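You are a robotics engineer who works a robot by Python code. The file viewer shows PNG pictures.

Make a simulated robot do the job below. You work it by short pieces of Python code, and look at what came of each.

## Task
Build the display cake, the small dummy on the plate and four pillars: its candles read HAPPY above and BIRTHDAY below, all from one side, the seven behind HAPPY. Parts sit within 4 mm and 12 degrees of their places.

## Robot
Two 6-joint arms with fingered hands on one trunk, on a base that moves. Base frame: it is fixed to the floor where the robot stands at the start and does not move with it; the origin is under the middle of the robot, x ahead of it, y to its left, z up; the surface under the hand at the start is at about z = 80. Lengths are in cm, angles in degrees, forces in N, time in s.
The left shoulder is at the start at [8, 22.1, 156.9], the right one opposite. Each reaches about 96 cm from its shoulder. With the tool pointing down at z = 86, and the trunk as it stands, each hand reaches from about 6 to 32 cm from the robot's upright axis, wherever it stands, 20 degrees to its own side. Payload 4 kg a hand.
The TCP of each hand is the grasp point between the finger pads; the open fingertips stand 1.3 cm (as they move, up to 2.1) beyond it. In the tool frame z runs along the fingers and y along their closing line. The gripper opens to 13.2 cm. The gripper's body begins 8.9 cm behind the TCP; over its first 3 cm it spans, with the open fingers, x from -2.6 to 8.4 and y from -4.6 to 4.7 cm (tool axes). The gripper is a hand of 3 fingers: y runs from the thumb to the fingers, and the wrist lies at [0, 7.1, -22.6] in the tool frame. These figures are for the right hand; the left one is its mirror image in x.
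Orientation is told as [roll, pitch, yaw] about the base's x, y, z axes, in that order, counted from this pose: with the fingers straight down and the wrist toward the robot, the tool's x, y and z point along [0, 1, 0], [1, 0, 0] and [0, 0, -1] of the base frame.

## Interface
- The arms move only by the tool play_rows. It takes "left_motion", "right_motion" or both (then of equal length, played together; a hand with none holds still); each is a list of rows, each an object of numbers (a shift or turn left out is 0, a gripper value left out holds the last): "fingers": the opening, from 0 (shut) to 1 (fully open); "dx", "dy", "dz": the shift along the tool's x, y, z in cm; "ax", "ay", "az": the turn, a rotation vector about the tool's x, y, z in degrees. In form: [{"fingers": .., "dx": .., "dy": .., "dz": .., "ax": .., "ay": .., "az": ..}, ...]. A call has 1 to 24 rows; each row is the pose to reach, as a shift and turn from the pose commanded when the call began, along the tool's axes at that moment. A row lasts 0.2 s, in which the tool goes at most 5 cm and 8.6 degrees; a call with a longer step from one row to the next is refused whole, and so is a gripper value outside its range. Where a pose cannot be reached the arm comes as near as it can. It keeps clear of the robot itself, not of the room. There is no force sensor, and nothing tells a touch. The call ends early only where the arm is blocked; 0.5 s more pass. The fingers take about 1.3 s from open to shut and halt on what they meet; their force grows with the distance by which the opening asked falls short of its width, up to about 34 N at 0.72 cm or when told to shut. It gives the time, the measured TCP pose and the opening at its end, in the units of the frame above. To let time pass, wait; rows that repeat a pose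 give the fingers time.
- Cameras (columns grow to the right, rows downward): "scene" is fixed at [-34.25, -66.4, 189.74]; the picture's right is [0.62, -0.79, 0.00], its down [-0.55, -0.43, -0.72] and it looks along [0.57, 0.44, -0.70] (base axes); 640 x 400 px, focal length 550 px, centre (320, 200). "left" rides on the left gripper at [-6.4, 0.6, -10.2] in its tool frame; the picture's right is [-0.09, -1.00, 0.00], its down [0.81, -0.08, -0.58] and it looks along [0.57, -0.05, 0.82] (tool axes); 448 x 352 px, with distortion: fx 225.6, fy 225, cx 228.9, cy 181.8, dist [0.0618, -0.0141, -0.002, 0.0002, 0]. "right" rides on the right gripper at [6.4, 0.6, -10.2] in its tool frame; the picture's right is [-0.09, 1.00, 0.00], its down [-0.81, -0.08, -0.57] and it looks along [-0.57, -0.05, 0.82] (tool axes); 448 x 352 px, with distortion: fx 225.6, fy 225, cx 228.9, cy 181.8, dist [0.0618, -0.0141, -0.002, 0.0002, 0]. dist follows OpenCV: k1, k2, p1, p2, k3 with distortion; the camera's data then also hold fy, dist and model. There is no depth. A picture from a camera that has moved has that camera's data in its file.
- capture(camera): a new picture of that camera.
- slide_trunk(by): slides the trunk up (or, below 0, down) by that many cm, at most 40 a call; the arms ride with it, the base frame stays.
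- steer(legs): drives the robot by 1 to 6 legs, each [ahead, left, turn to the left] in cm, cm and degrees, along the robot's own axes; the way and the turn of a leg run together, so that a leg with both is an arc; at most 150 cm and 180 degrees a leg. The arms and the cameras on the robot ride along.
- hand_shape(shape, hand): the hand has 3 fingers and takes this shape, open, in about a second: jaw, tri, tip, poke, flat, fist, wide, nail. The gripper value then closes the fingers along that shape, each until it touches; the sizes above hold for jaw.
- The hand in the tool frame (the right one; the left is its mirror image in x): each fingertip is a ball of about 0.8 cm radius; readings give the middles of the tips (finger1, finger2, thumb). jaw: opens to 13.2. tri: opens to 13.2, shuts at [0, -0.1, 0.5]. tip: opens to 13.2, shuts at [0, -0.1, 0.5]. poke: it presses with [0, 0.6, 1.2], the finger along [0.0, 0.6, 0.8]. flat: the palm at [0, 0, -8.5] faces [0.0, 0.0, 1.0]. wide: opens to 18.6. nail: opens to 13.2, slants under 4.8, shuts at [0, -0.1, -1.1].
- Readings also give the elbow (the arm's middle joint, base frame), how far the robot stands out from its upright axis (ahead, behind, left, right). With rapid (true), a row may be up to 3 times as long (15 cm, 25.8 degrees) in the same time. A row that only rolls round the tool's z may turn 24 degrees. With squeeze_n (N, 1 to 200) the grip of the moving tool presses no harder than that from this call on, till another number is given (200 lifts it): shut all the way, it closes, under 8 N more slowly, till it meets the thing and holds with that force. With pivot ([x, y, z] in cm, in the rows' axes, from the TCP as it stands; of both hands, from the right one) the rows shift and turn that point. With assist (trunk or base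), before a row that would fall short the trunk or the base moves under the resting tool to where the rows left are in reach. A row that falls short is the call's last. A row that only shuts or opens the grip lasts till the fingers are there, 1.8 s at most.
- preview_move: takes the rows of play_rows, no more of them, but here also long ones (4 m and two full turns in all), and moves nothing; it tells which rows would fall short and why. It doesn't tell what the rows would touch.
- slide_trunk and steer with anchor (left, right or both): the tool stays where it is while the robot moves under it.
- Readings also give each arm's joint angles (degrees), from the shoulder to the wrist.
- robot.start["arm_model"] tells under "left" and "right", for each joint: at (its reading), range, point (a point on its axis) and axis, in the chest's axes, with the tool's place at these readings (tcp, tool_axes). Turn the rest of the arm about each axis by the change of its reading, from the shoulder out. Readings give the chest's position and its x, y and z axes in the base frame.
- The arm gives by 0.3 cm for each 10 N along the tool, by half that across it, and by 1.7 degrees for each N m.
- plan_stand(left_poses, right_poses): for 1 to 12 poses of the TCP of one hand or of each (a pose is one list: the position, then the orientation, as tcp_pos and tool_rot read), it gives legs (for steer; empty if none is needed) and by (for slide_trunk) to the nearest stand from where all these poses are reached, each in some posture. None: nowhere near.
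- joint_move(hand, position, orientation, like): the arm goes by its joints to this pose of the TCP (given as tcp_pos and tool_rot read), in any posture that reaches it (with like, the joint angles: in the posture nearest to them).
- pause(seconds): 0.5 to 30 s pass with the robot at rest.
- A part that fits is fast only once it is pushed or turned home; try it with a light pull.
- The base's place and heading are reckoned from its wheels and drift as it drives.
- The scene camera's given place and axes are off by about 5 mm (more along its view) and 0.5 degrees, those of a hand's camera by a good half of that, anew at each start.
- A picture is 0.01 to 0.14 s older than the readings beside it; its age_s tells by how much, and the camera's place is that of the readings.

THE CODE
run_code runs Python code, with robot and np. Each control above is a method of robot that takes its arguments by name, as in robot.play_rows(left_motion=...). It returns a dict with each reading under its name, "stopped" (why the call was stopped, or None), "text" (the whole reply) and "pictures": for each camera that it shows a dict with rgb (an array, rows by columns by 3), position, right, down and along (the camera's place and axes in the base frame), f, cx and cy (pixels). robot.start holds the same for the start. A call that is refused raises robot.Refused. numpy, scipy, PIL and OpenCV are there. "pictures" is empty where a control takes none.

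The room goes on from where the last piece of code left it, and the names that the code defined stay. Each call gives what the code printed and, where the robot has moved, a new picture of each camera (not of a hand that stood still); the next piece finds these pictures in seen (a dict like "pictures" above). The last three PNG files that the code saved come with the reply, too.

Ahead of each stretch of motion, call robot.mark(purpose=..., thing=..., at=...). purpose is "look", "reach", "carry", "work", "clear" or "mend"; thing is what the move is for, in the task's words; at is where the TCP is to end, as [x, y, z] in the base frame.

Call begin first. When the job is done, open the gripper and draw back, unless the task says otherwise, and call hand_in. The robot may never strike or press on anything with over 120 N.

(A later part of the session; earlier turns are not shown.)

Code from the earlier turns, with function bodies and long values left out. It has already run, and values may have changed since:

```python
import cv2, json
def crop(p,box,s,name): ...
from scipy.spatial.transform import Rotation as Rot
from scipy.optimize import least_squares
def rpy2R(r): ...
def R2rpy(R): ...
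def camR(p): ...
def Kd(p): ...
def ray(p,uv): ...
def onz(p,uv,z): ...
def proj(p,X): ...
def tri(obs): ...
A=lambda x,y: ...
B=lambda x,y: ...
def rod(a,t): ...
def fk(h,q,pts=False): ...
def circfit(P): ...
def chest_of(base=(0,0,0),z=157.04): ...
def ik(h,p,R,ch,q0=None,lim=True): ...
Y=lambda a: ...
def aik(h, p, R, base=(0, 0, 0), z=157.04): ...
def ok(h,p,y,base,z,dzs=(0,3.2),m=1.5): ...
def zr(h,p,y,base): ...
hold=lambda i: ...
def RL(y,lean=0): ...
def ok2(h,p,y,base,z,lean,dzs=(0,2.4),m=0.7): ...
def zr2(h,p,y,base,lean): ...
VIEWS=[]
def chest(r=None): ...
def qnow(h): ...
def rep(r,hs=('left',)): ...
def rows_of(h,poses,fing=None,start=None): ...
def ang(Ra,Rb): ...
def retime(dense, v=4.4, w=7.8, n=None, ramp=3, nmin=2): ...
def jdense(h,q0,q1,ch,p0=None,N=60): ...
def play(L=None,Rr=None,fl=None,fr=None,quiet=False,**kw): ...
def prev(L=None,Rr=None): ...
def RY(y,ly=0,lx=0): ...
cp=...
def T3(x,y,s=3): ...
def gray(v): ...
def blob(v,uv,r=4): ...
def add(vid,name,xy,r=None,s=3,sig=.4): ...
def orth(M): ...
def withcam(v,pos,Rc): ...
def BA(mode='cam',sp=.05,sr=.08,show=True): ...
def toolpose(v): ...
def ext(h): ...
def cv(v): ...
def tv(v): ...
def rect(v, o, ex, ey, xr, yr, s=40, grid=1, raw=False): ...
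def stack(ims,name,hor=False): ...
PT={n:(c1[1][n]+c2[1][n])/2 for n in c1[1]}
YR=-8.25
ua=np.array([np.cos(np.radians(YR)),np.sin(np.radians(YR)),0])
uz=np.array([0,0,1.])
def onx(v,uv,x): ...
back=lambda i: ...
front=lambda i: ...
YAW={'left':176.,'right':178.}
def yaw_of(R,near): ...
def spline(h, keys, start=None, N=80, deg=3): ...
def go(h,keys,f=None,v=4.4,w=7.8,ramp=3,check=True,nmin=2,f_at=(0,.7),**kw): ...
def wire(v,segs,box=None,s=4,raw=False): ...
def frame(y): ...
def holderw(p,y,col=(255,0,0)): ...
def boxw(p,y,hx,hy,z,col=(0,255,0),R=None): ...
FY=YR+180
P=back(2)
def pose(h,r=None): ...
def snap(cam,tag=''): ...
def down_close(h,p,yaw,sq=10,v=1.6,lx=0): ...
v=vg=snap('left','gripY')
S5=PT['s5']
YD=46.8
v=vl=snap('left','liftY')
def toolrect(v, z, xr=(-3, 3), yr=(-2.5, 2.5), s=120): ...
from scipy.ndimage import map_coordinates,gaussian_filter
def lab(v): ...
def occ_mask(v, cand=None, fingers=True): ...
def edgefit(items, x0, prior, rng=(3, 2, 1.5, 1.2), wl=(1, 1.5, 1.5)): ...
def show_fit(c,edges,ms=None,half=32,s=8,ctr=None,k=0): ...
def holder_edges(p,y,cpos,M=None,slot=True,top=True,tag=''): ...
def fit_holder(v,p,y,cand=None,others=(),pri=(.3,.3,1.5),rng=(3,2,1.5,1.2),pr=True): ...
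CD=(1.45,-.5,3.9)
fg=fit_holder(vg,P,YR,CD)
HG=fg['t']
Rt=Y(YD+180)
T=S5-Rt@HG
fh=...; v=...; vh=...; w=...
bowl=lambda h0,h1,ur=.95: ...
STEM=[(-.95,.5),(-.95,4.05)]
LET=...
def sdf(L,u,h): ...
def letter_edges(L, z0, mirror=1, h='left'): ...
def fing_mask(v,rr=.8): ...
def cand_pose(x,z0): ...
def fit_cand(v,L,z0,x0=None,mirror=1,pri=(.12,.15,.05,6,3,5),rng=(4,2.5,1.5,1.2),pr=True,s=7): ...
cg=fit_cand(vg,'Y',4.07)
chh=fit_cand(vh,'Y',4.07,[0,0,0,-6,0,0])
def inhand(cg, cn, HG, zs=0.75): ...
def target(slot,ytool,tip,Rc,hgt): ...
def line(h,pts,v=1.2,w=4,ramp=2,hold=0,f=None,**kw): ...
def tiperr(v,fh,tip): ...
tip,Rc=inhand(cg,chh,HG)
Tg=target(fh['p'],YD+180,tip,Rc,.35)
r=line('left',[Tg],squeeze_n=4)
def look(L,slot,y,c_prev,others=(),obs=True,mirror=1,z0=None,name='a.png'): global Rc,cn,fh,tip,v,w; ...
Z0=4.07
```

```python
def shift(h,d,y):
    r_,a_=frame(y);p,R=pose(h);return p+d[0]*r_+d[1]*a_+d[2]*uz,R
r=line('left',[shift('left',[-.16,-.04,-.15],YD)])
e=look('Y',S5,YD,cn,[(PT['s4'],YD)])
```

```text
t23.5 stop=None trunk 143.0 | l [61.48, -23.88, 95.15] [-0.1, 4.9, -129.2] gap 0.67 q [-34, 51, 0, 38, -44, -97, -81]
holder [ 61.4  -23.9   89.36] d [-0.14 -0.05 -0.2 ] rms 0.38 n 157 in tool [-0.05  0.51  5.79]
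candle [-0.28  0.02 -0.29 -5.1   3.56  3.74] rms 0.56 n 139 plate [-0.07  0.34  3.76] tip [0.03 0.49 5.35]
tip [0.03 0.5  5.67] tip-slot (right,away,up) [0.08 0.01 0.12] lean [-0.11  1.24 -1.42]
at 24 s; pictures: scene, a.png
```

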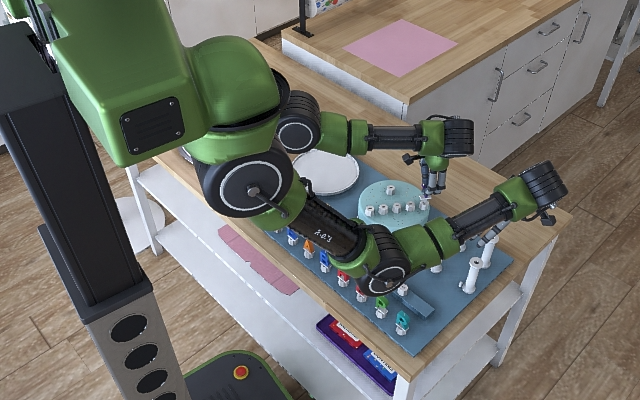

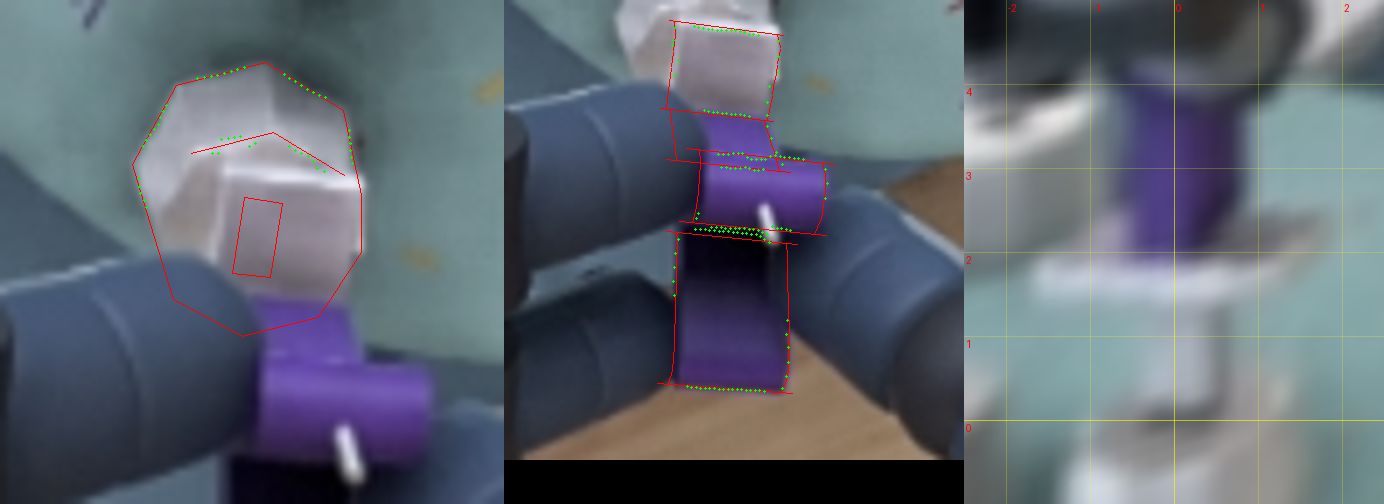

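```python
r=line('left',[shift('left',[-.09,-.01,-.03],YD),shift('left',[-.09,-.01,-.55],YD)],v=.25,ramp=1)
e=look('Y',S5,YD,cn,[(PT['s4'],YD)])
```

```text
t24.7 stop=None trunk 143.0 | l [61.47, -23.83, 94.58] [-0.1, 4.9, -129.2] gap 0.67 q [-34, 51, 0, 37, -44, -96, -80]
holder [ 61.53 -23.93  89.36] d [-0.02 -0.08  0.  ] rms 0.37 n 139 in tool [0.1  0.43 5.24]
candle [-0.27  0.02 -0.29 -4.14  4.34  3.64] rms 0.54 n 134 plate [-0.    0.29  3.76] tip [0.12 0.41 5.36]
tip [0.12 0.42 5.67] tip-slot (right,away,up) [ 0.01  0.05 -0.43] lean [ 0.85  1.97 -1.2 ]
at 25 s; pictures: scene, left, a.png
```

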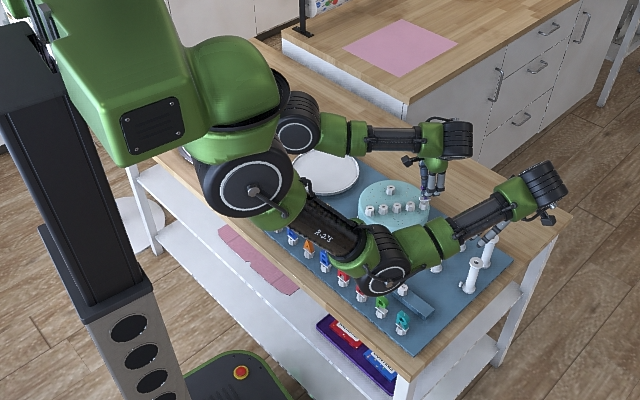

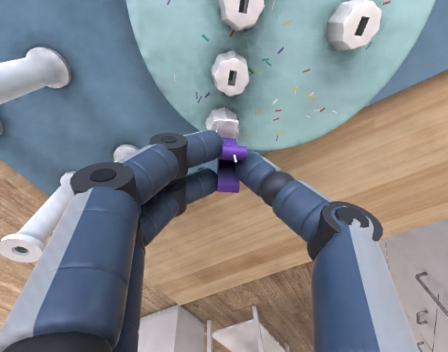

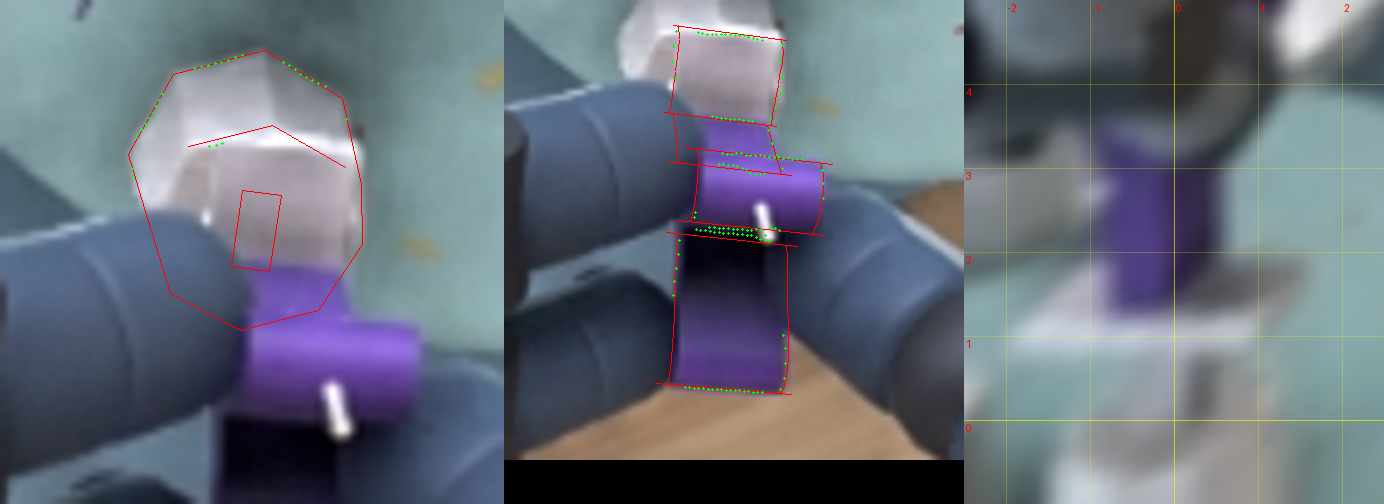

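```python
r=line('left',[shift('left',[.08,0,-1.13],YD)],v=.5,ramp=1.5)
e=look('Y',S5,YD,cn,[(PT['s4'],YD)])
wl=[x for x in VIEWS if x['tag']=='liftY' and x['cam']=='right'][0];tp,tR=toolpose(vl)
rect(wl,tp,ua,uz,(-14,12),(-3,26),36,1).save('b.png')
vh0=[x for x in VIEWS if x['tag']=='hovY'][0]
print([onx(vh0,T3(*u),x) for u,x in[((1245,720),-1.3),((1135,680),-1.3),((105,560),-2.3),((210,535),-2.3),((420,415),-2.1),((362,420),-2.1),((1344,880),-.5),((0,935),-1.7)]])
```

```text
t25.8 stop=None trunk 143.0 | l [61.32, -23.79, 93.65] [-0.2, 4.9, -129.2] gap 0.68 q [-34, 52, 0, 33, -44, -94, -78]
holder [ 61.36 -23.85  89.36] d [-0.19 -0.   -0.13] rms 0.37 n 146 in tool [0.03 0.35 4.18]
candle [-0.3   0.03 -0.34 -4.13  2.97  3.86] rms 0.50 n 136 plate [-0.12  0.3   3.72] tip [-0.04  0.42  5.31]
tip [-0.04  0.43  5.63] tip-slot (right,away,up) [-0.08  0.05 -1.45] lean [ 0.79  0.51 -1.24]
[array([-1.3 , -5.59, -5.14]), array([-1.3 , -4.73, -4.68]), array([-2.3 ,  5.24, -5.13]), array([-2.3 ,  4.66, -4.66]), array([-2.1 ,  3.86, -1.32]), array([-2.1 ,  4.5 , -1.63]), array([-0.5 , -6.15, -6.32]), array([-1.7 ,  4.17, -7.9 ])]
at 26 s; pictures: scene, left, a.png, b.png
```

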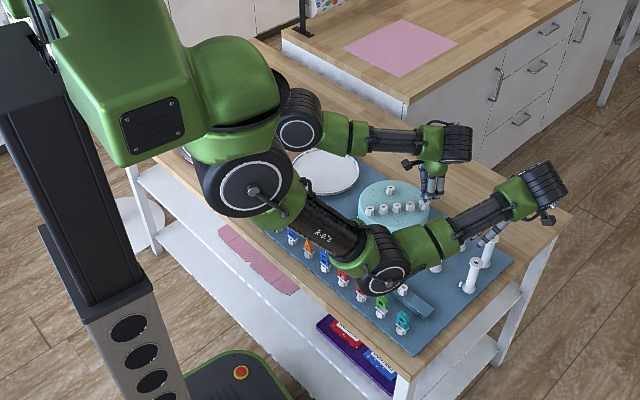

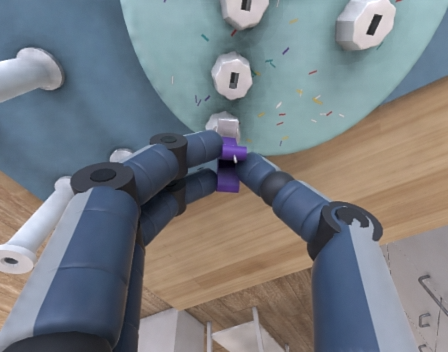

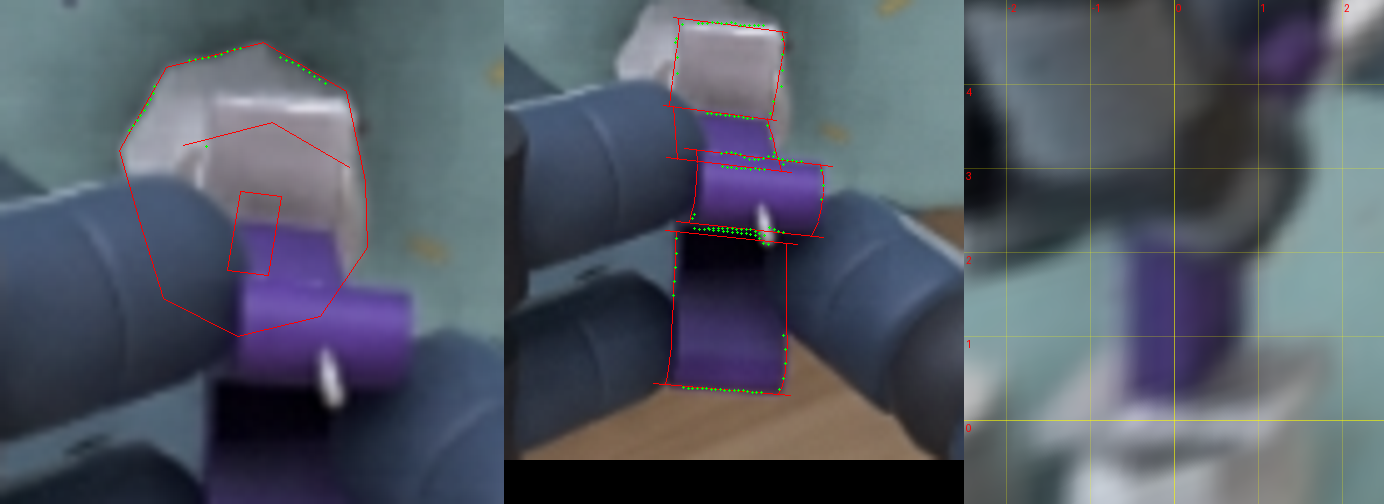

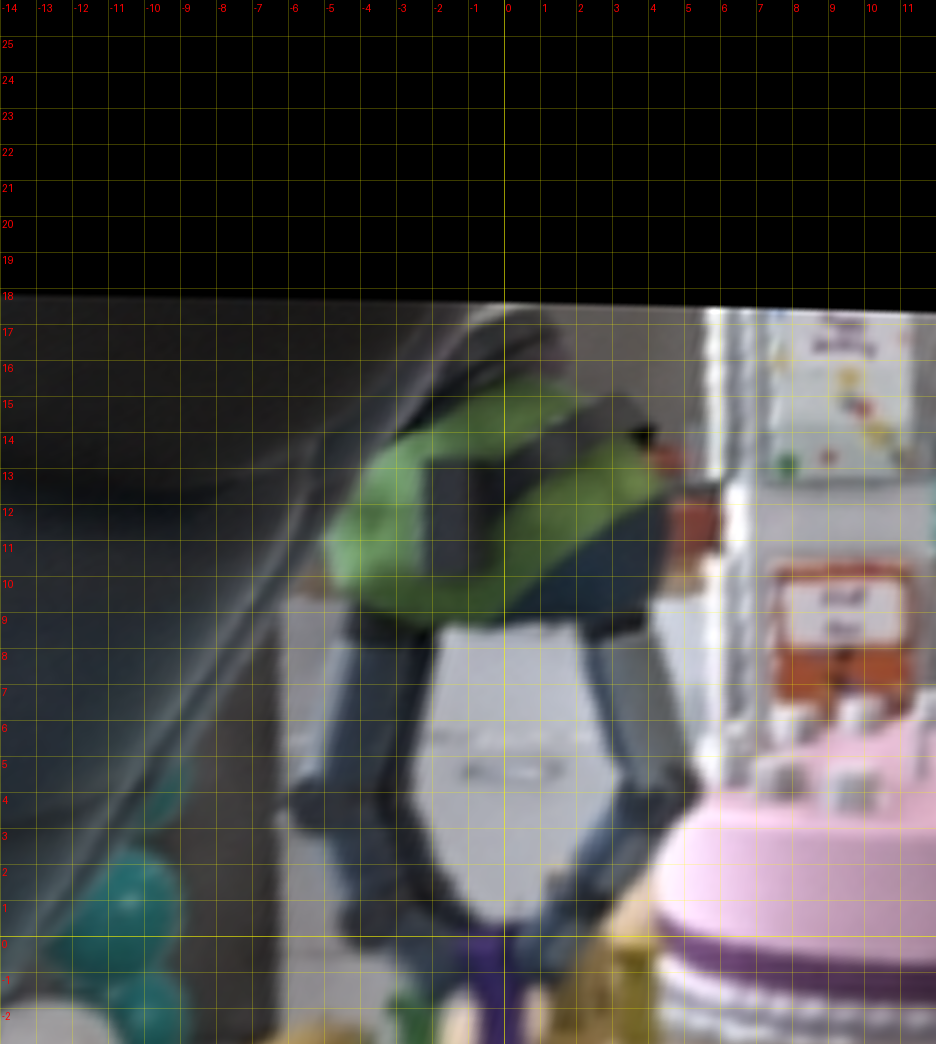

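```python
def release(h='left',up=2.2,gap=3.2,y=None):
    p,R=pose(h);X=[(p,R),(p+.5*uz,R),(p+1.5*uz,R)]
    return play(**{'L' if h=='left' else 'Rr':[(p,R)],'fl' if h=='left' else 'fr':[gap]},quiet=True)
def reach(name,P,zg,yaw,zc=99,via=(),gap=3.2,off=-.3,v=4.4):
    a_=frame(YR)[1];p0,_=pose('left');y0=yaw_of(pose('left')[1],YAW['left']);G=P+zg*uz+off*a_
    robot.mark(purpose='reach',thing=name,at=list(P+zg*uz))
    zc=max(zc,p0[2]+5)
    keys=[(p0+3.5*uz,y0),(np.r_[p0[:2],zc+1],y0)]+list(via)+[(np.r_[G[:2]+off*a_[:2],zc+1],yaw),(G+6*uz+.5*off*a_,yaw),(G+3*uz,yaw),(G,yaw)]
    D=spline('left',keys,N=160);X=retime(slow(D),v=v)
    t=prev(L=X)['text']
    if not t.startswith('every row'): print('PREVIEW',t);return None
    r=play(L=X);YAW['left']=yaw;return r
def slow(D): return D
def retime(dense,v=4.4,w=7.8,n=None,ramp=3,nmin=2):
    c=np.r_[0,np.cumsum([max(np.linalg.norm(b[0]-a[0])/v,ang(a[1],b[1])/w,1e-6) for a,b in zip(dense,dense[1:])])]
    def prof(n):
        k=np.arange(n)+.5;return np.minimum(1,np.minimum(k,n-k)/ramp)
    if n is None:
        n=nmin
        while prof(n).sum()<c[-1]: n+=1
    s=np.cumsum(prof(n));s=s/s[-1]*c[-1];out=[]
    for x in s:
        i=min(np.searchsorted(c,x,side='right')-1,len(dense)-2);u=(x-c[i])/(c[i+1]-c[i]);a,b=dense[i],dense[i+1]
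        out.append((a[0]+(b[0]-a[0])*u,a[1]@Rot.from_rotvec(u*Rot.from_matrix(a[1].T@b[1]).as_rotvec()).as_matrix()))
    return out
def reach(name,P,zg,yaw,zc=99,via=(),off=-.3,v=4.4,ramp=4.5):
    a_=frame(YR)[1];p0,_=pose('left');y0=yaw_of(pose('left')[1],YAW['left']);G=P+zg*uz+off*a_
    zc=max(zc,p0[2]+4)
    keys=[(p0+3.5*uz,y0),(np.r_[p0[:2],zc+1],y0)]+list(via)+[(np.r_[G[:2]+2*off*a_[:2],zc+1],yaw),(G+8*uz+off*a_,yaw),(G+4*uz,yaw),(G,yaw)]
    X=retime(spline('left',keys,N=160),v=v,ramp=ramp)
    t=prev(L=X)['text']
    if not t.startswith('every row'): print('PREVIEW',t);return None
    robot.mark(purpose='reach',thing=name,at=list(P+zg*uz))
    r=play(L=X);YAW['left']=yaw;return r
def pregrip(L,P,zg,mirror=1):
    global vp,fp,cp
    vp=snap('left','pre '+L);tp,tR=toolpose(vp);ht=(P-tp)@tR
    fp=fit_holder(vp,P,YR,(1.45 if L!='7' else 2.35,ht[2]-(4.5 if L!='7' else 8.5),ht[2]-.15))
    cp=fit_cand(vp,L,fp['t'][2],[fp['t'][0],fp['t'][1],0,0,0,0],mirror,pri=(.1,.1,.03,2,1,3),s=5)
    stack([fp['im'],cp['im']],'a.png',True)
robot.mark(purpose='clear',thing='candle Y',at=list(S5+9*uz))
release()
P=front(1);ZG=3.68
if reach('candle P',P,ZG,FY,zc=100):
    pregrip('P',P,ZG)
    w=snap('right');uv=proj(cv(w),S5+2*uz)[0].astype(int);wire(w,[],(uv[0]-30,uv[1]-40,uv[0]+110,uv[1]+40),6).rotate(180).save('b.png')
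```

```text
t32.0 stop=None trunk 143.1 | l [37.39, 11.78, 86.1] [-0.2, -0.3, 171.6] gap 3.23 q [-7, -32, 0, 128, -11, -57, -162]
holder [37.57 11.7  82.34] d [0.05 0.04 0.37] rms 0.20 n 42 in tool [ 0.05 -0.19  3.71]
candle [-0.02 -0.18 -0.05  0.68  3.68  0.33] rms 0.56 n 97 plate [ 0.19 -0.22  3.65] tip [ 0.29 -0.24  5.25]
at 32 s; pictures: scene, left, a.png, b.png
```

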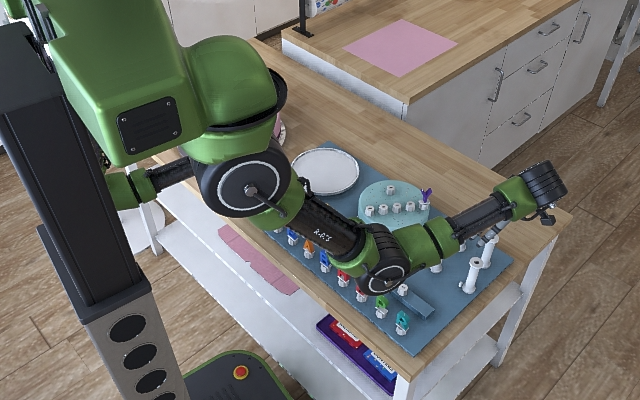

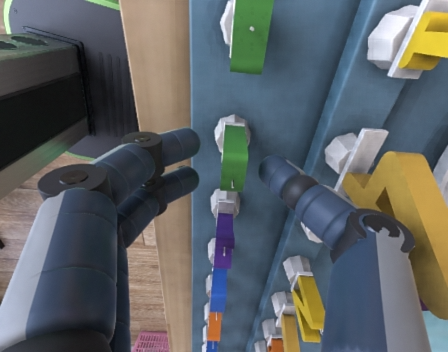

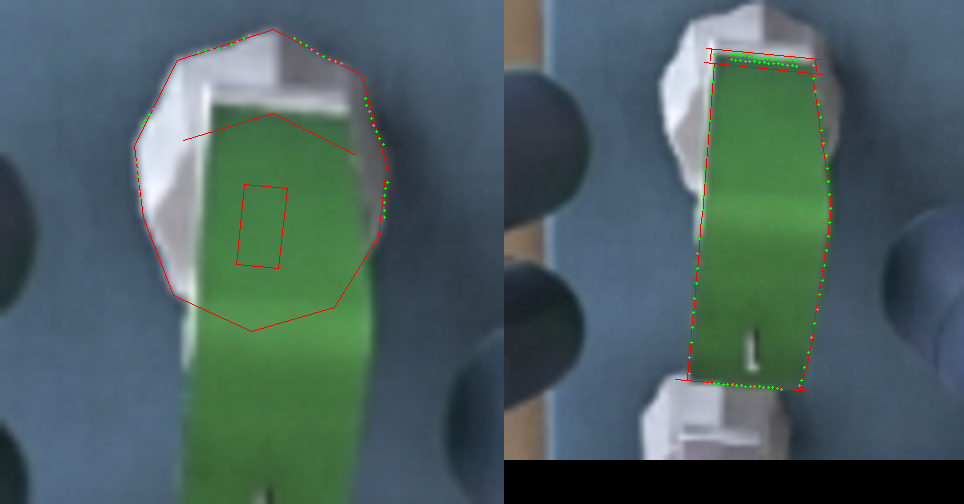

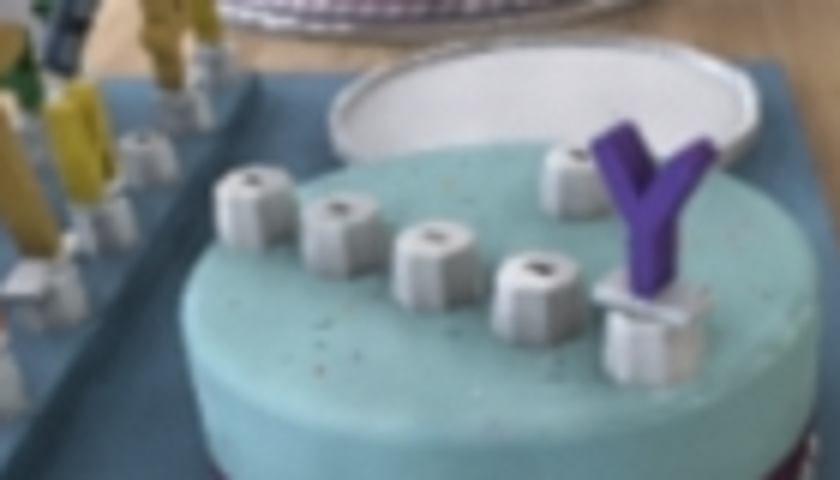

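```python
_le=letter_edges
from functools import lru_cache
def letter_edges(L,z0,mirror=1,h='left'):
    Eg=_le(L,round(z0,1),mirror,h);cr=[e for e in Eg if e[3][0]=='c']
    t,_=ext(h);pr=lambda e:(e[0][0]-t[0])/(z0+e[0][2]-t[2])
    drop=set()
    if len(cr)>1 and abs(pr(cr[0])-pr(cr[1]))<.02: drop.add(cr[0][3])
    return [e for e in Eg if e[3] not in drop]
def grip(L,dx=0,dy=0,sq=5,mirror=1):
    global vg,fg,cg,HG,Z0,cn
    p,R=pose('left');d=fp['t']-[dx,dy,ZG];T=(p+R@d,R)
    X=[(p+R@d*.7,R),T,T]
    play(L=X,fl=[None,None,0],squeeze_n=sq)
    vg=snap('left','grip '+L);fg=fit_holder(vg,fp['p'],YR,(1.45 if L!='7' else 2.35,ZG-(4.5 if L!='7' else 8.5),ZG-.15),rng=(2,1.5,1.2))
    HG=fg['t'];Z0=HG[2];cg=cn=fit_cand(vg,L,Z0,[HG[0],HG[1],0,0,0,0],mirror,s=5);print(vg['tips'].tolist())
    stack([fg['im'],cg['im']],'a.png',True)
grip('P')
```

```text
t34.0 stop=None trunk 143.1 | l [37.53, 11.66, 86.02] [-0.2, -0.4, 171.6] gap 0.75 q [-7, -31, 0, 127, -11, -58, -162]
holder [37.52 11.63 82.34] d [-0.05 -0.07 -0.08] rms 0.53 n 36 in tool [0.03 0.01 3.73]
candle [-0.36 -0.11 -0.58 -0.04  4.29  1.35] rms 0.25 n 64 plate [-0.12 -0.1   3.14] tip [-0.   -0.1   4.73]
[[-1.19, 0.96, 0.43], [1.22, 1.1, 0.58], [0.02, -1.26, 0.36]]
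at 34 s; pictures: scene, left, a.png
```

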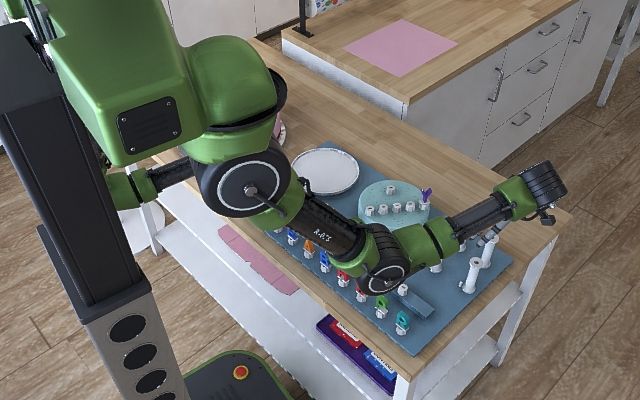

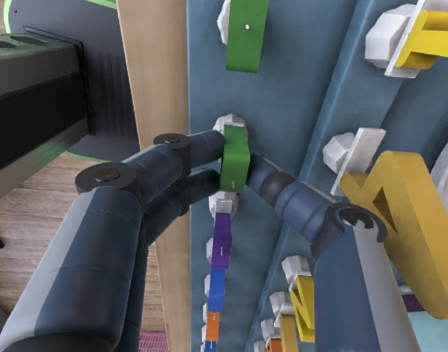

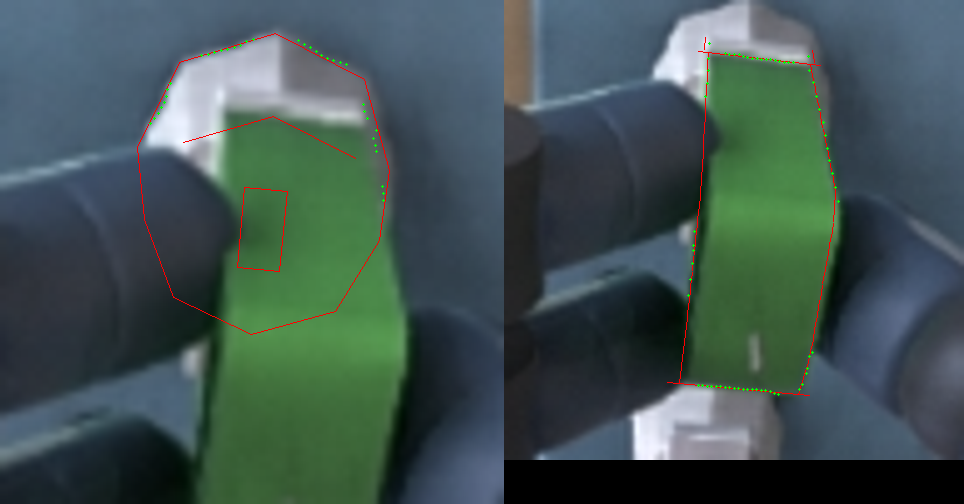

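```python
import inspect
def edgefit(items,x0,prior,rng=(3,2,1.5,1.2),wl=(1,1.5,1.5)):
    x=np.array(x0,float);x0=x.copy()
    for R_ in rng:
        ms=[]
        for k,(c,mask,model) in enumerate(items):
            Lb=lab(c)
            for a,b,w,nm in model(x):
                ua_,ub=proj(c,[a,b]);Ln=np.linalg.norm(ub-ua_)
                if Ln<1.2: continue
                tg_=(ub-ua_)/Ln;nr=np.array([-tg_[1],tg_[0]]);ns=max(1,int(Ln/1.5))
                for u in (.2+.6*(np.arange(ns)+.5)/ns):
                    q=proj(c,a+(b-a)*u)[0]
                    if not(4<q[0]<Lb.shape[1]-5 and 4<q[1]<Lb.shape[0]-5) or (mask is not None and mask[int(round(q[1])),int(round(q[0]))]): continue
                    s=np.arange(-R_-.6,R_+.61,.2);pts=q+s[:,None]*nr
                    pr=np.array([np.mean([map_coordinates(Lb[...,ch_],[(pts+o*tg_)[:,1],(pts+o*tg_)[:,0]],order=1) for o in(-.5,0,.5)],0)*wl[ch_] for ch_ in range(3)])
                    g=np.linalg.norm(pr[:,6:]-pr[:,:-6],axis=0);ss=s[3:-3];j=np.argmax(g*np.exp(-.25*(ss/R_)**2))
                    if g[j]<2.0: continue
                    if R_<=1.5 and (j==0 or j==len(g)-1): continue
                    ww=np.clip(g-.7*g[j],0,None)*(np.abs(ss-ss[j])<1.1);o=(ww*ss).sum()/ww.sum()
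                    ms.append((k,nm,u,q+o*nr,nr,w*min(1,g[j]/10)))
        def f(xx):
            Ed=[{e[3]:e for e in it[2](xx)} for it in items];out=np.zeros(len(ms))
            for k in range(len(items)):
                I=[i for i,m in enumerate(ms) if m[0]==k and m[1] in Ed[k]]
                if not I: continue
                Pp=np.array([Ed[k][ms[i][1]][0]+(Ed[k][ms[i][1]][1]-Ed[k][ms[i][1]][0])*ms[i][2] for i in I]);q=proj(items[k][0],Pp)
                d=np.array([np.dot(q[j]-ms[i][3],ms[i][4]) for j,i in enumerate(I)]);sc_=.25*R_
                out[I]=np.sign(d)*sc_*np.sqrt(np.log1p((d/sc_)**2))*np.sqrt([ms[i][5] for i in I])/.6
            return np.r_[out,(xx-x0)/prior]
        r=least_squares(f,x,x_scale=prior);x=r.x
    return x,np.sqrt(np.mean(r.fun[:len(ms)]**2))*.6,ms
fg=fit_holder(vg,fp['p'],YR,(1.45,-.8,3.55),rng=(2,1.5,1.2));HG=fg['t'];Z0=HG[2]
cg=cn=fit_cand(vg,'P',Z0,[HG[0],-.1,0,0,0,0],s=5)
def carry(name,slot,ytool,via=(),zc=100.5,hgt=.7,v=4.4,lift=2.6,side=(0,0,0)):
    p0,_=pose('left');y0=yaw_of(pose('left')[1],YAW['left'])
    tp_,Rc_=inhand(cg,cg,HG);T,Rt=target(slot,ytool,tp_,Rc_,hgt)
    e=Rot.from_matrix(Y(ytool).T@Rt).as_euler('YXZ',degrees=True);kk=(ytool-e[2],e[0],e[1])
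    keys=[(p0+lift*uz,y0),(p0+2*lift*uz,y0),(np.r_[p0[:2],zc],y0)]+list(via)+[(np.r_[T[:2]+np.array(side)[:2],zc+1],*kk),(T+5*uz,*kk),(T+2.5*uz,*kk),(T,*kk)]
    X=retime(spline('left',keys,N=200),v=v,ramp=5)
    t=prev(L=X)['text']
    if not t.startswith('every row'): print('PREVIEW',t);return None
    robot.mark(purpose='carry',thing=name,at=list(T-(hgt+1.5)*uz))
    r=play(L=X);YAW['left']=kk[0];return r
if carry('candle P',PT['s4'],YD+180,zc=101):
    e=look('P',PT['s4'],YD,cg,[(PT['s3'],YD)]);fit_holder(v,PT['s4'],YD,(1.45,-.8,3.55))
```

```text
holder [37.55 11.64 82.34] d [-0.02 -0.06  0.07] rms 0.20 n 33 in tool [ 0.02 -0.02  3.73]
candle [ 0.05 -0.18 -0.03 -0.57 -0.51  1.54] rms 0.23 n 58 plate [ 0.02 -0.15  3.7 ] tip [ 0.01 -0.13  5.3 ]
t39.0 stop=None trunk 143.0 | l [58.96, -21.55, 95.5] [0.2, 0.5, -132.2] gap 0.69 q [-33, 40, 0, 60, -41, -102, -90]
holder [ 58.95 -21.49  89.37] d [ 0.02 -0.12 -0.15] rms 0.24 n 160 in tool [-0.06  0.01  6.12]
candle [ 0.1  -0.2  -0.04  3.38 -1.44  3.64] rms 0.16 n 61 plate [ 0.02 -0.4   3.68] tip [-0.01 -0.49  5.28]
tip [-0.   -0.44  5.25] tip-slot (right,away,up) [0.04 0.44 0.87] lean [ 3.9  -0.75  1.49]
holder [ 58.95 -21.49  89.37] d [ 0.02 -0.12  0.08] rms 0.22 n 53 in tool [-0.05  0.02  6.12]
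at 39 s; pictures: scene, left, a.png
```

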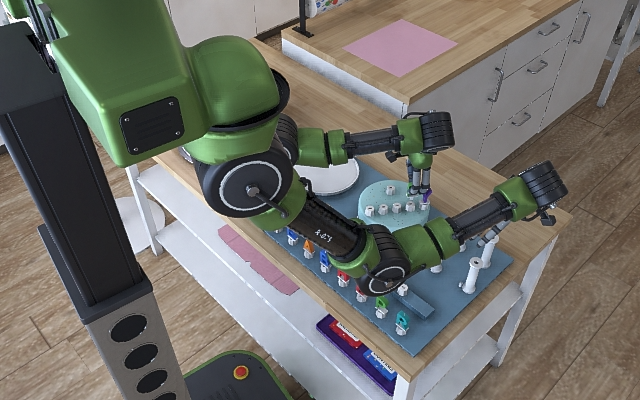

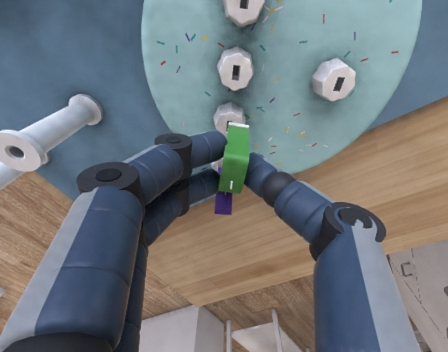

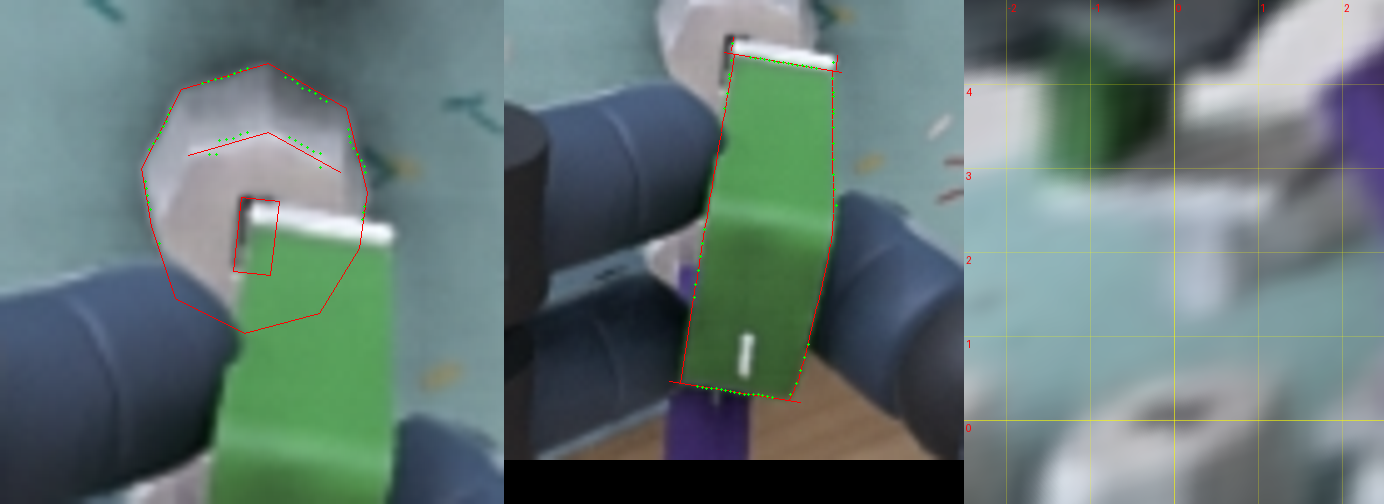

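```python
def start_in(e,y,depth=.45):
    h=e[2];pts=[shift('left',[-e[0],-e[1],-max(h-.3,0)],y)]
    X=retime([pose('left')]+pts,v=.45,ramp=1,nmin=1);a=pts[0];X+=[a]
    b=shift('left',[-e[0],-e[1],-h-depth],y);X+=[(a[0]+(b[0]-a[0])*u,a[1]) for u in(.33,.67,1)]
    return play(L=X)
r=start_in(e+[0,.02,0],YD)
e=look('P',PT['s4'],YD,cn,[(PT['s3'],YD)])
```

```text
t40.8 stop=None trunk 143.0 | l [58.51, -21.8, 94.23] [0.2, 0.5, -132.2] gap 0.69 q [-34, 40, 0, 58, -41, -100, -88]
holder [ 58.87 -21.42  89.37] d [-0.05 -0.04 -0.37] rms 0.27 n 159 in tool [-0.   -0.5   4.81]
candle [ 0.09 -0.19 -0.05  3.54 -1.47  4.26] rms 0.14 n 61 plate [ 0.01 -0.4   3.67] tip [-0.03 -0.5   5.27]
tip [-0.01 -0.44  5.25] tip-slot (right,away,up) [-0.01 -0.06 -0.44] lean [ 4.04 -0.84  1.74]
at 41 s; pictures: scene, left, a.png
```

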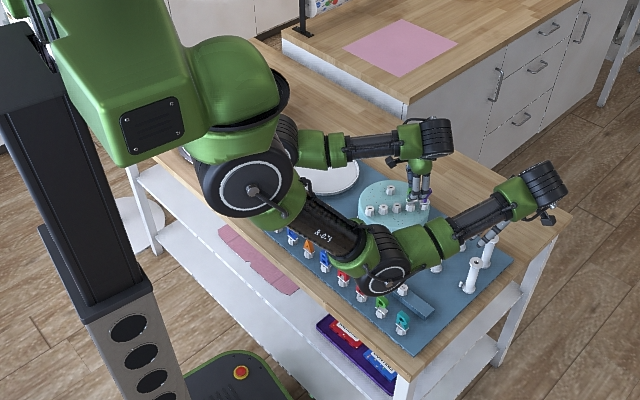

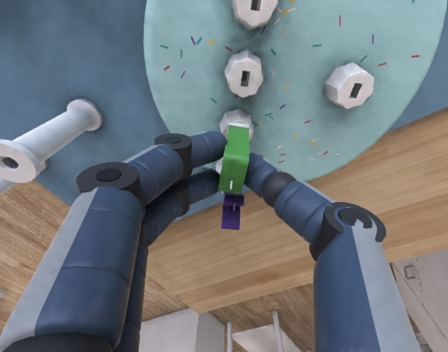

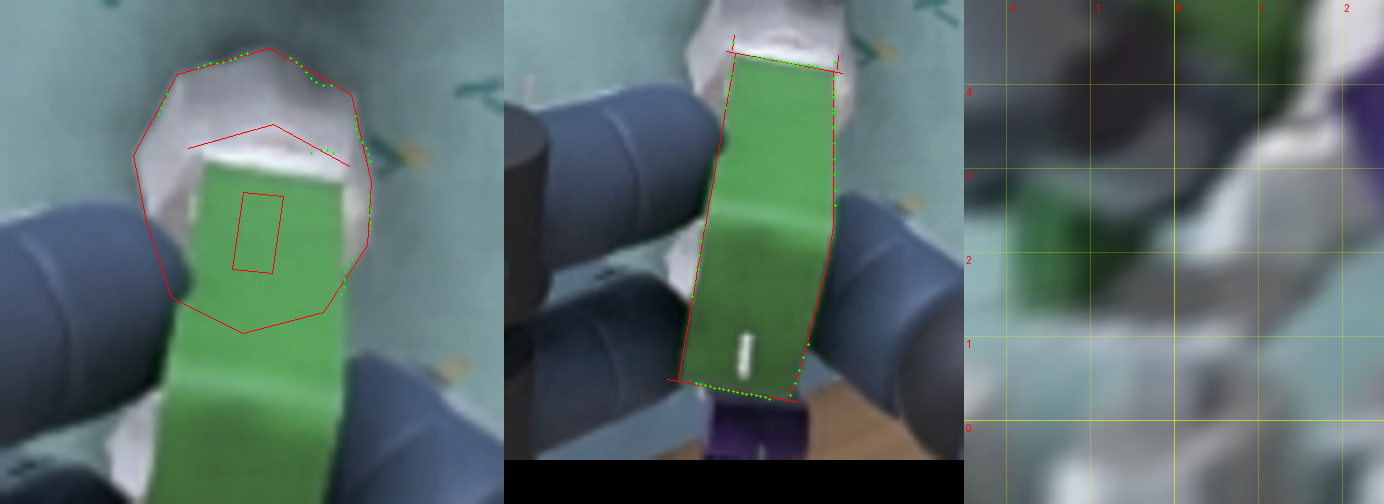

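```python
def seat(e,y,L,mirror=1):
    # rest of the way down, standing the candle up on the way
    tp,tR=toolpose(v);ax=tR@Rc@[0,0,1.];r_,a_=frame(y);k=min(Z0,4)*.85
    d=[np.clip(k*ax@r_,-.3,.3),np.clip(k*ax@a_,-.35,.35),-1.53-e[2]];print('seat',np.round(d,2))
    return line('left',[shift('left',d,y)],v=.55,ramp=1.2)
def seated(L,slot,y,others=(),mirror=1):
    e=look(L,slot,y,cn,others,obs=False,mirror=mirror,name='b.png')
    good=e[2]<-1.3 and abs(e[0])<.25 and abs(e[1])<.25;print('SEATED' if good else 'CHECK');return good
seat(e,YD,'P');good=seated('P',PT['s4'],YD,[(PT['s3'],YD)])
def reach(name,P,zg,yaw,zc=99,via=(),off=-.25,v=4.4,ramp=4.5,right=None):
    a_=frame(YR)[1];p0,_=pose('left');y0=yaw_of(pose('left')[1],YAW['left']);G=P+zg*uz+off*a_
    zc=max(zc,p0[2]+4)
    keys=[(p0+3.5*uz,y0),(np.r_[p0[:2],zc+1],y0)]+list(via)+[(np.r_[G[:2]+2*off*a_[:2],zc+1],yaw),(G+8*uz+off*a_,yaw),(G+4*uz,yaw),(G,yaw)]
    X=retime(spline('left',keys,N=160),v=v,ramp=ramp);XR=None
    if right is not None:
        XR=retime(right);m=max(len(X),len(XR));XR+=[XR[-1]]*(m-len(XR));X=[pose('left')]*0+X+[X[-1]]*(m-len(X))
    t=prev(L=X,Rr=XR)['text']
    if not t.startswith('every row'): print('PREVIEW',t);return None
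    robot.mark(purpose='reach',thing=name,at=list(P+zg*uz))
    r=play(L=X,Rr=XR);YAW['left']=yaw;return r
if good:
    robot.mark(purpose='clear',thing='candle P',at=list(PT['s4']+9*uz));release()
    q1=qnow('right').copy();q1[0]=66;q1[1]=22;q1[3]=92;q1[4]=15;q1[5]=-72;q1[6]=150
    DR=jdense('right',qnow('right'),q1,chest(),pose('right'));print(DR[-1][0],min(p[2] for p,R in DR))
    P=front(8);ZG=3.68
    if reach('candle P',P,ZG,FY,zc=100,right=DR): pregrip('P',P,ZG)
```

```text
seat [-0.04  0.22 -1.09]
t41.8 stop=None trunk 143.0 | l [58.71, -21.67, 93.04] [0.2, 0.4, -132.2] gap 0.69 q [-34, 39, 0, 56, -41, -99, -87]
holder [ 58.9  -21.43  89.37] d [-0.02 -0.06 -0.73] rms 0.28 n 149 in tool [ 0.05 -0.29  3.69]
candle [ 0.09 -0.19 -0.05  2.15 -1.11  2.97] rms 0.17 n 60 plate [ 0.03 -0.32  3.67] tip [ 0.   -0.38  5.27]
tip [ 0.02 -0.32  5.24] tip-slot (right,away,up) [-0.03  0.04 -1.55] lean [ 2.52 -0.49  0.41]
SEATED
[ 11.79 -81.18  97.83] 97.39406372615835
t47.8 stop=None trunk 143.0 | l [31.0, -31.22, 85.95] [-0.2, 0.0, 172.0] gap 3.13 q [-63, 20, 0, 76, -38, -82, -108] | r [11.68, -81.18, 97.64] [6.9, 4.0, 126.3] gap 13.17 q [66, 22, 0, 92, 15, -71, 150]
holder [ 31.29 -31.25  82.34] d [-0.    0.04  0.  ] rms 0.23 n 32 in tool [ 0.04 -0.32  3.58]
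candle [-0.   -0.33 -0.01  0.4   0.23  0.12] rms 0.20 n 80 plate [ 0.01 -0.35  3.57] tip [ 0.02 -0.36  5.17]
at 48 s; pictures: scene, right, left, b.png, a.png
```

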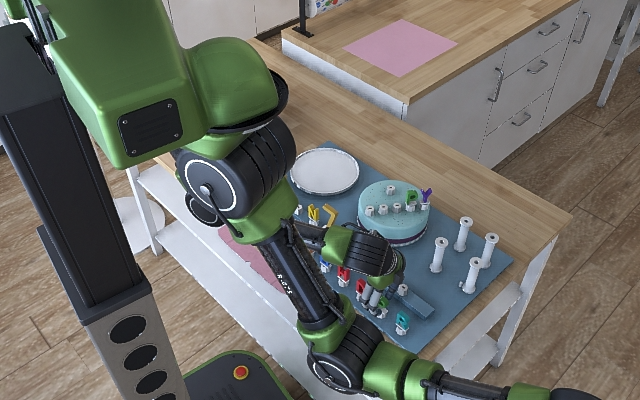

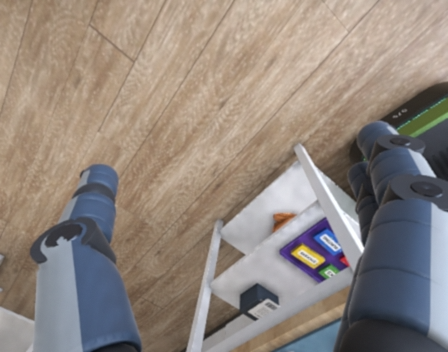

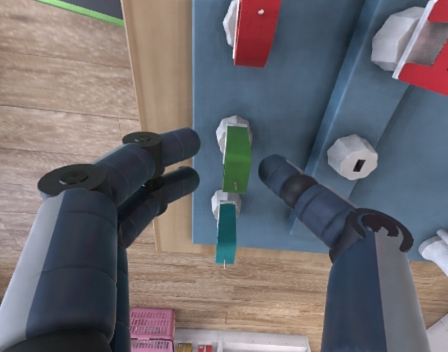

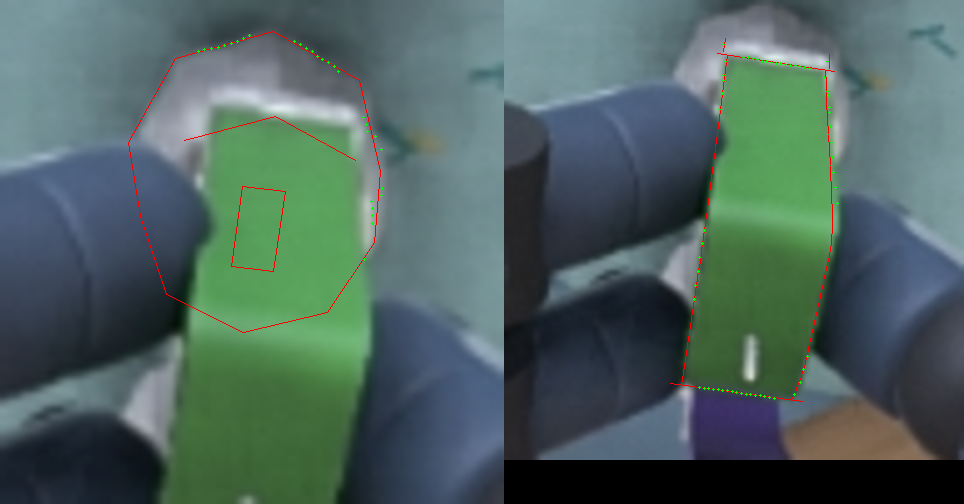

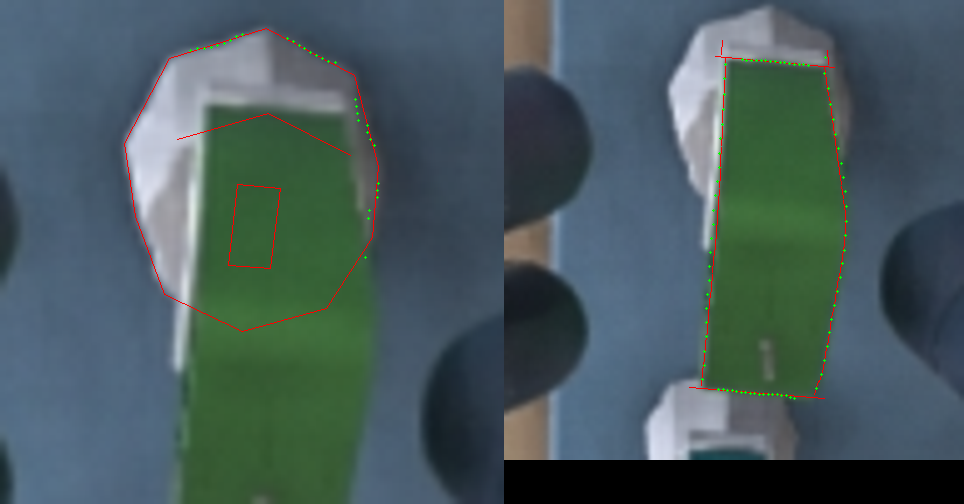

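```python
def grip(L,dx=0,dy=-.1,sq=5,mirror=1):
    global vg,fg,cg,HG,Z0,cn
    p,R=pose('left');d=fp['t']-[dx,dy,ZG];T=(p+R@d,R)
    X=[(p+R@d*.7,R),T,T]
    play(L=X,fl=[None,None,0],squeeze_n=sq)
    vg=snap('left','grip '+L);fg=fit_holder(vg,fp['p'],YR,(1.45 if L!='7' else 2.35,ZG-(4.5 if L!='7' else 8.5),ZG-.15),rng=(2.5,1.5,1.2))
    HG=fg['t'];Z0=HG[2];cg=cn=fit_cand(vg,L,Z0,[HG[0],HG[1]-.05,0,0,0,0],mirror,s=5);print(vg['tips'].tolist())
    stack([fg['im'],cg['im']],'b.png',True)
    return .4<vg['gap']<1.5 and np.abs(HG-[dx,dy,ZG]).max()<.25 and np.abs(cg['x'][3:]).max()<7
if grip('P',dx=.03) and carry('candle P',PT['s3'],YD+180,zc=101.5):
    e=look('P',PT['s3'],YD,cg,[(PT['s2'],YD)],obs=False)
```

```text
t49.7 stop=None trunk 143.0 | l [31.15, -31.28, 85.94] [-0.2, 0.0, 172.0] gap 0.72 q [-62, 20, 0, 75, -38, -82, -109]
holder [ 31.24 -31.3   82.34] d [-0.05 -0.05  0.06] rms 0.16 n 38 in tool [-0.01 -0.07  3.62]
candle [ 0.   -0.11 -0.02  2.07 -0.05  1.36] rms 0.21 n 59 plate [ 0.   -0.22  3.6 ] tip [ 0.   -0.28  5.2 ]
[[-1.13, 1.13, 0.48], [1.16, 1.18, 0.53], [0.01, -1.23, 0.47]]
t53.4 stop=None trunk 142.9 | l [56.38, -19.05, 95.4] [0.2, -1.8, -132.4] gap 0.75 q [-33, 33, 0, 72, -40, -105, -94]
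holder [ 56.28 -18.98  89.36] d [-0.01 -0.08  0.15] rms 0.23 n 159 in tool [-0.06 -0.17  6.08]
candle [ 0.05 -0.1  -0.03  2.38 -1.09  2.99] rms 0.22 n 62 plate [-0.01 -0.23  3.58] tip [-0.03 -0.3   5.18]
tip [-0.04 -0.2   5.15] tip-slot (right,away,up) [0.01 0.05 0.92] lean [ 0.59 -0.75  1.48]
at 53 s; pictures: scene, left, b.png, a.png
```

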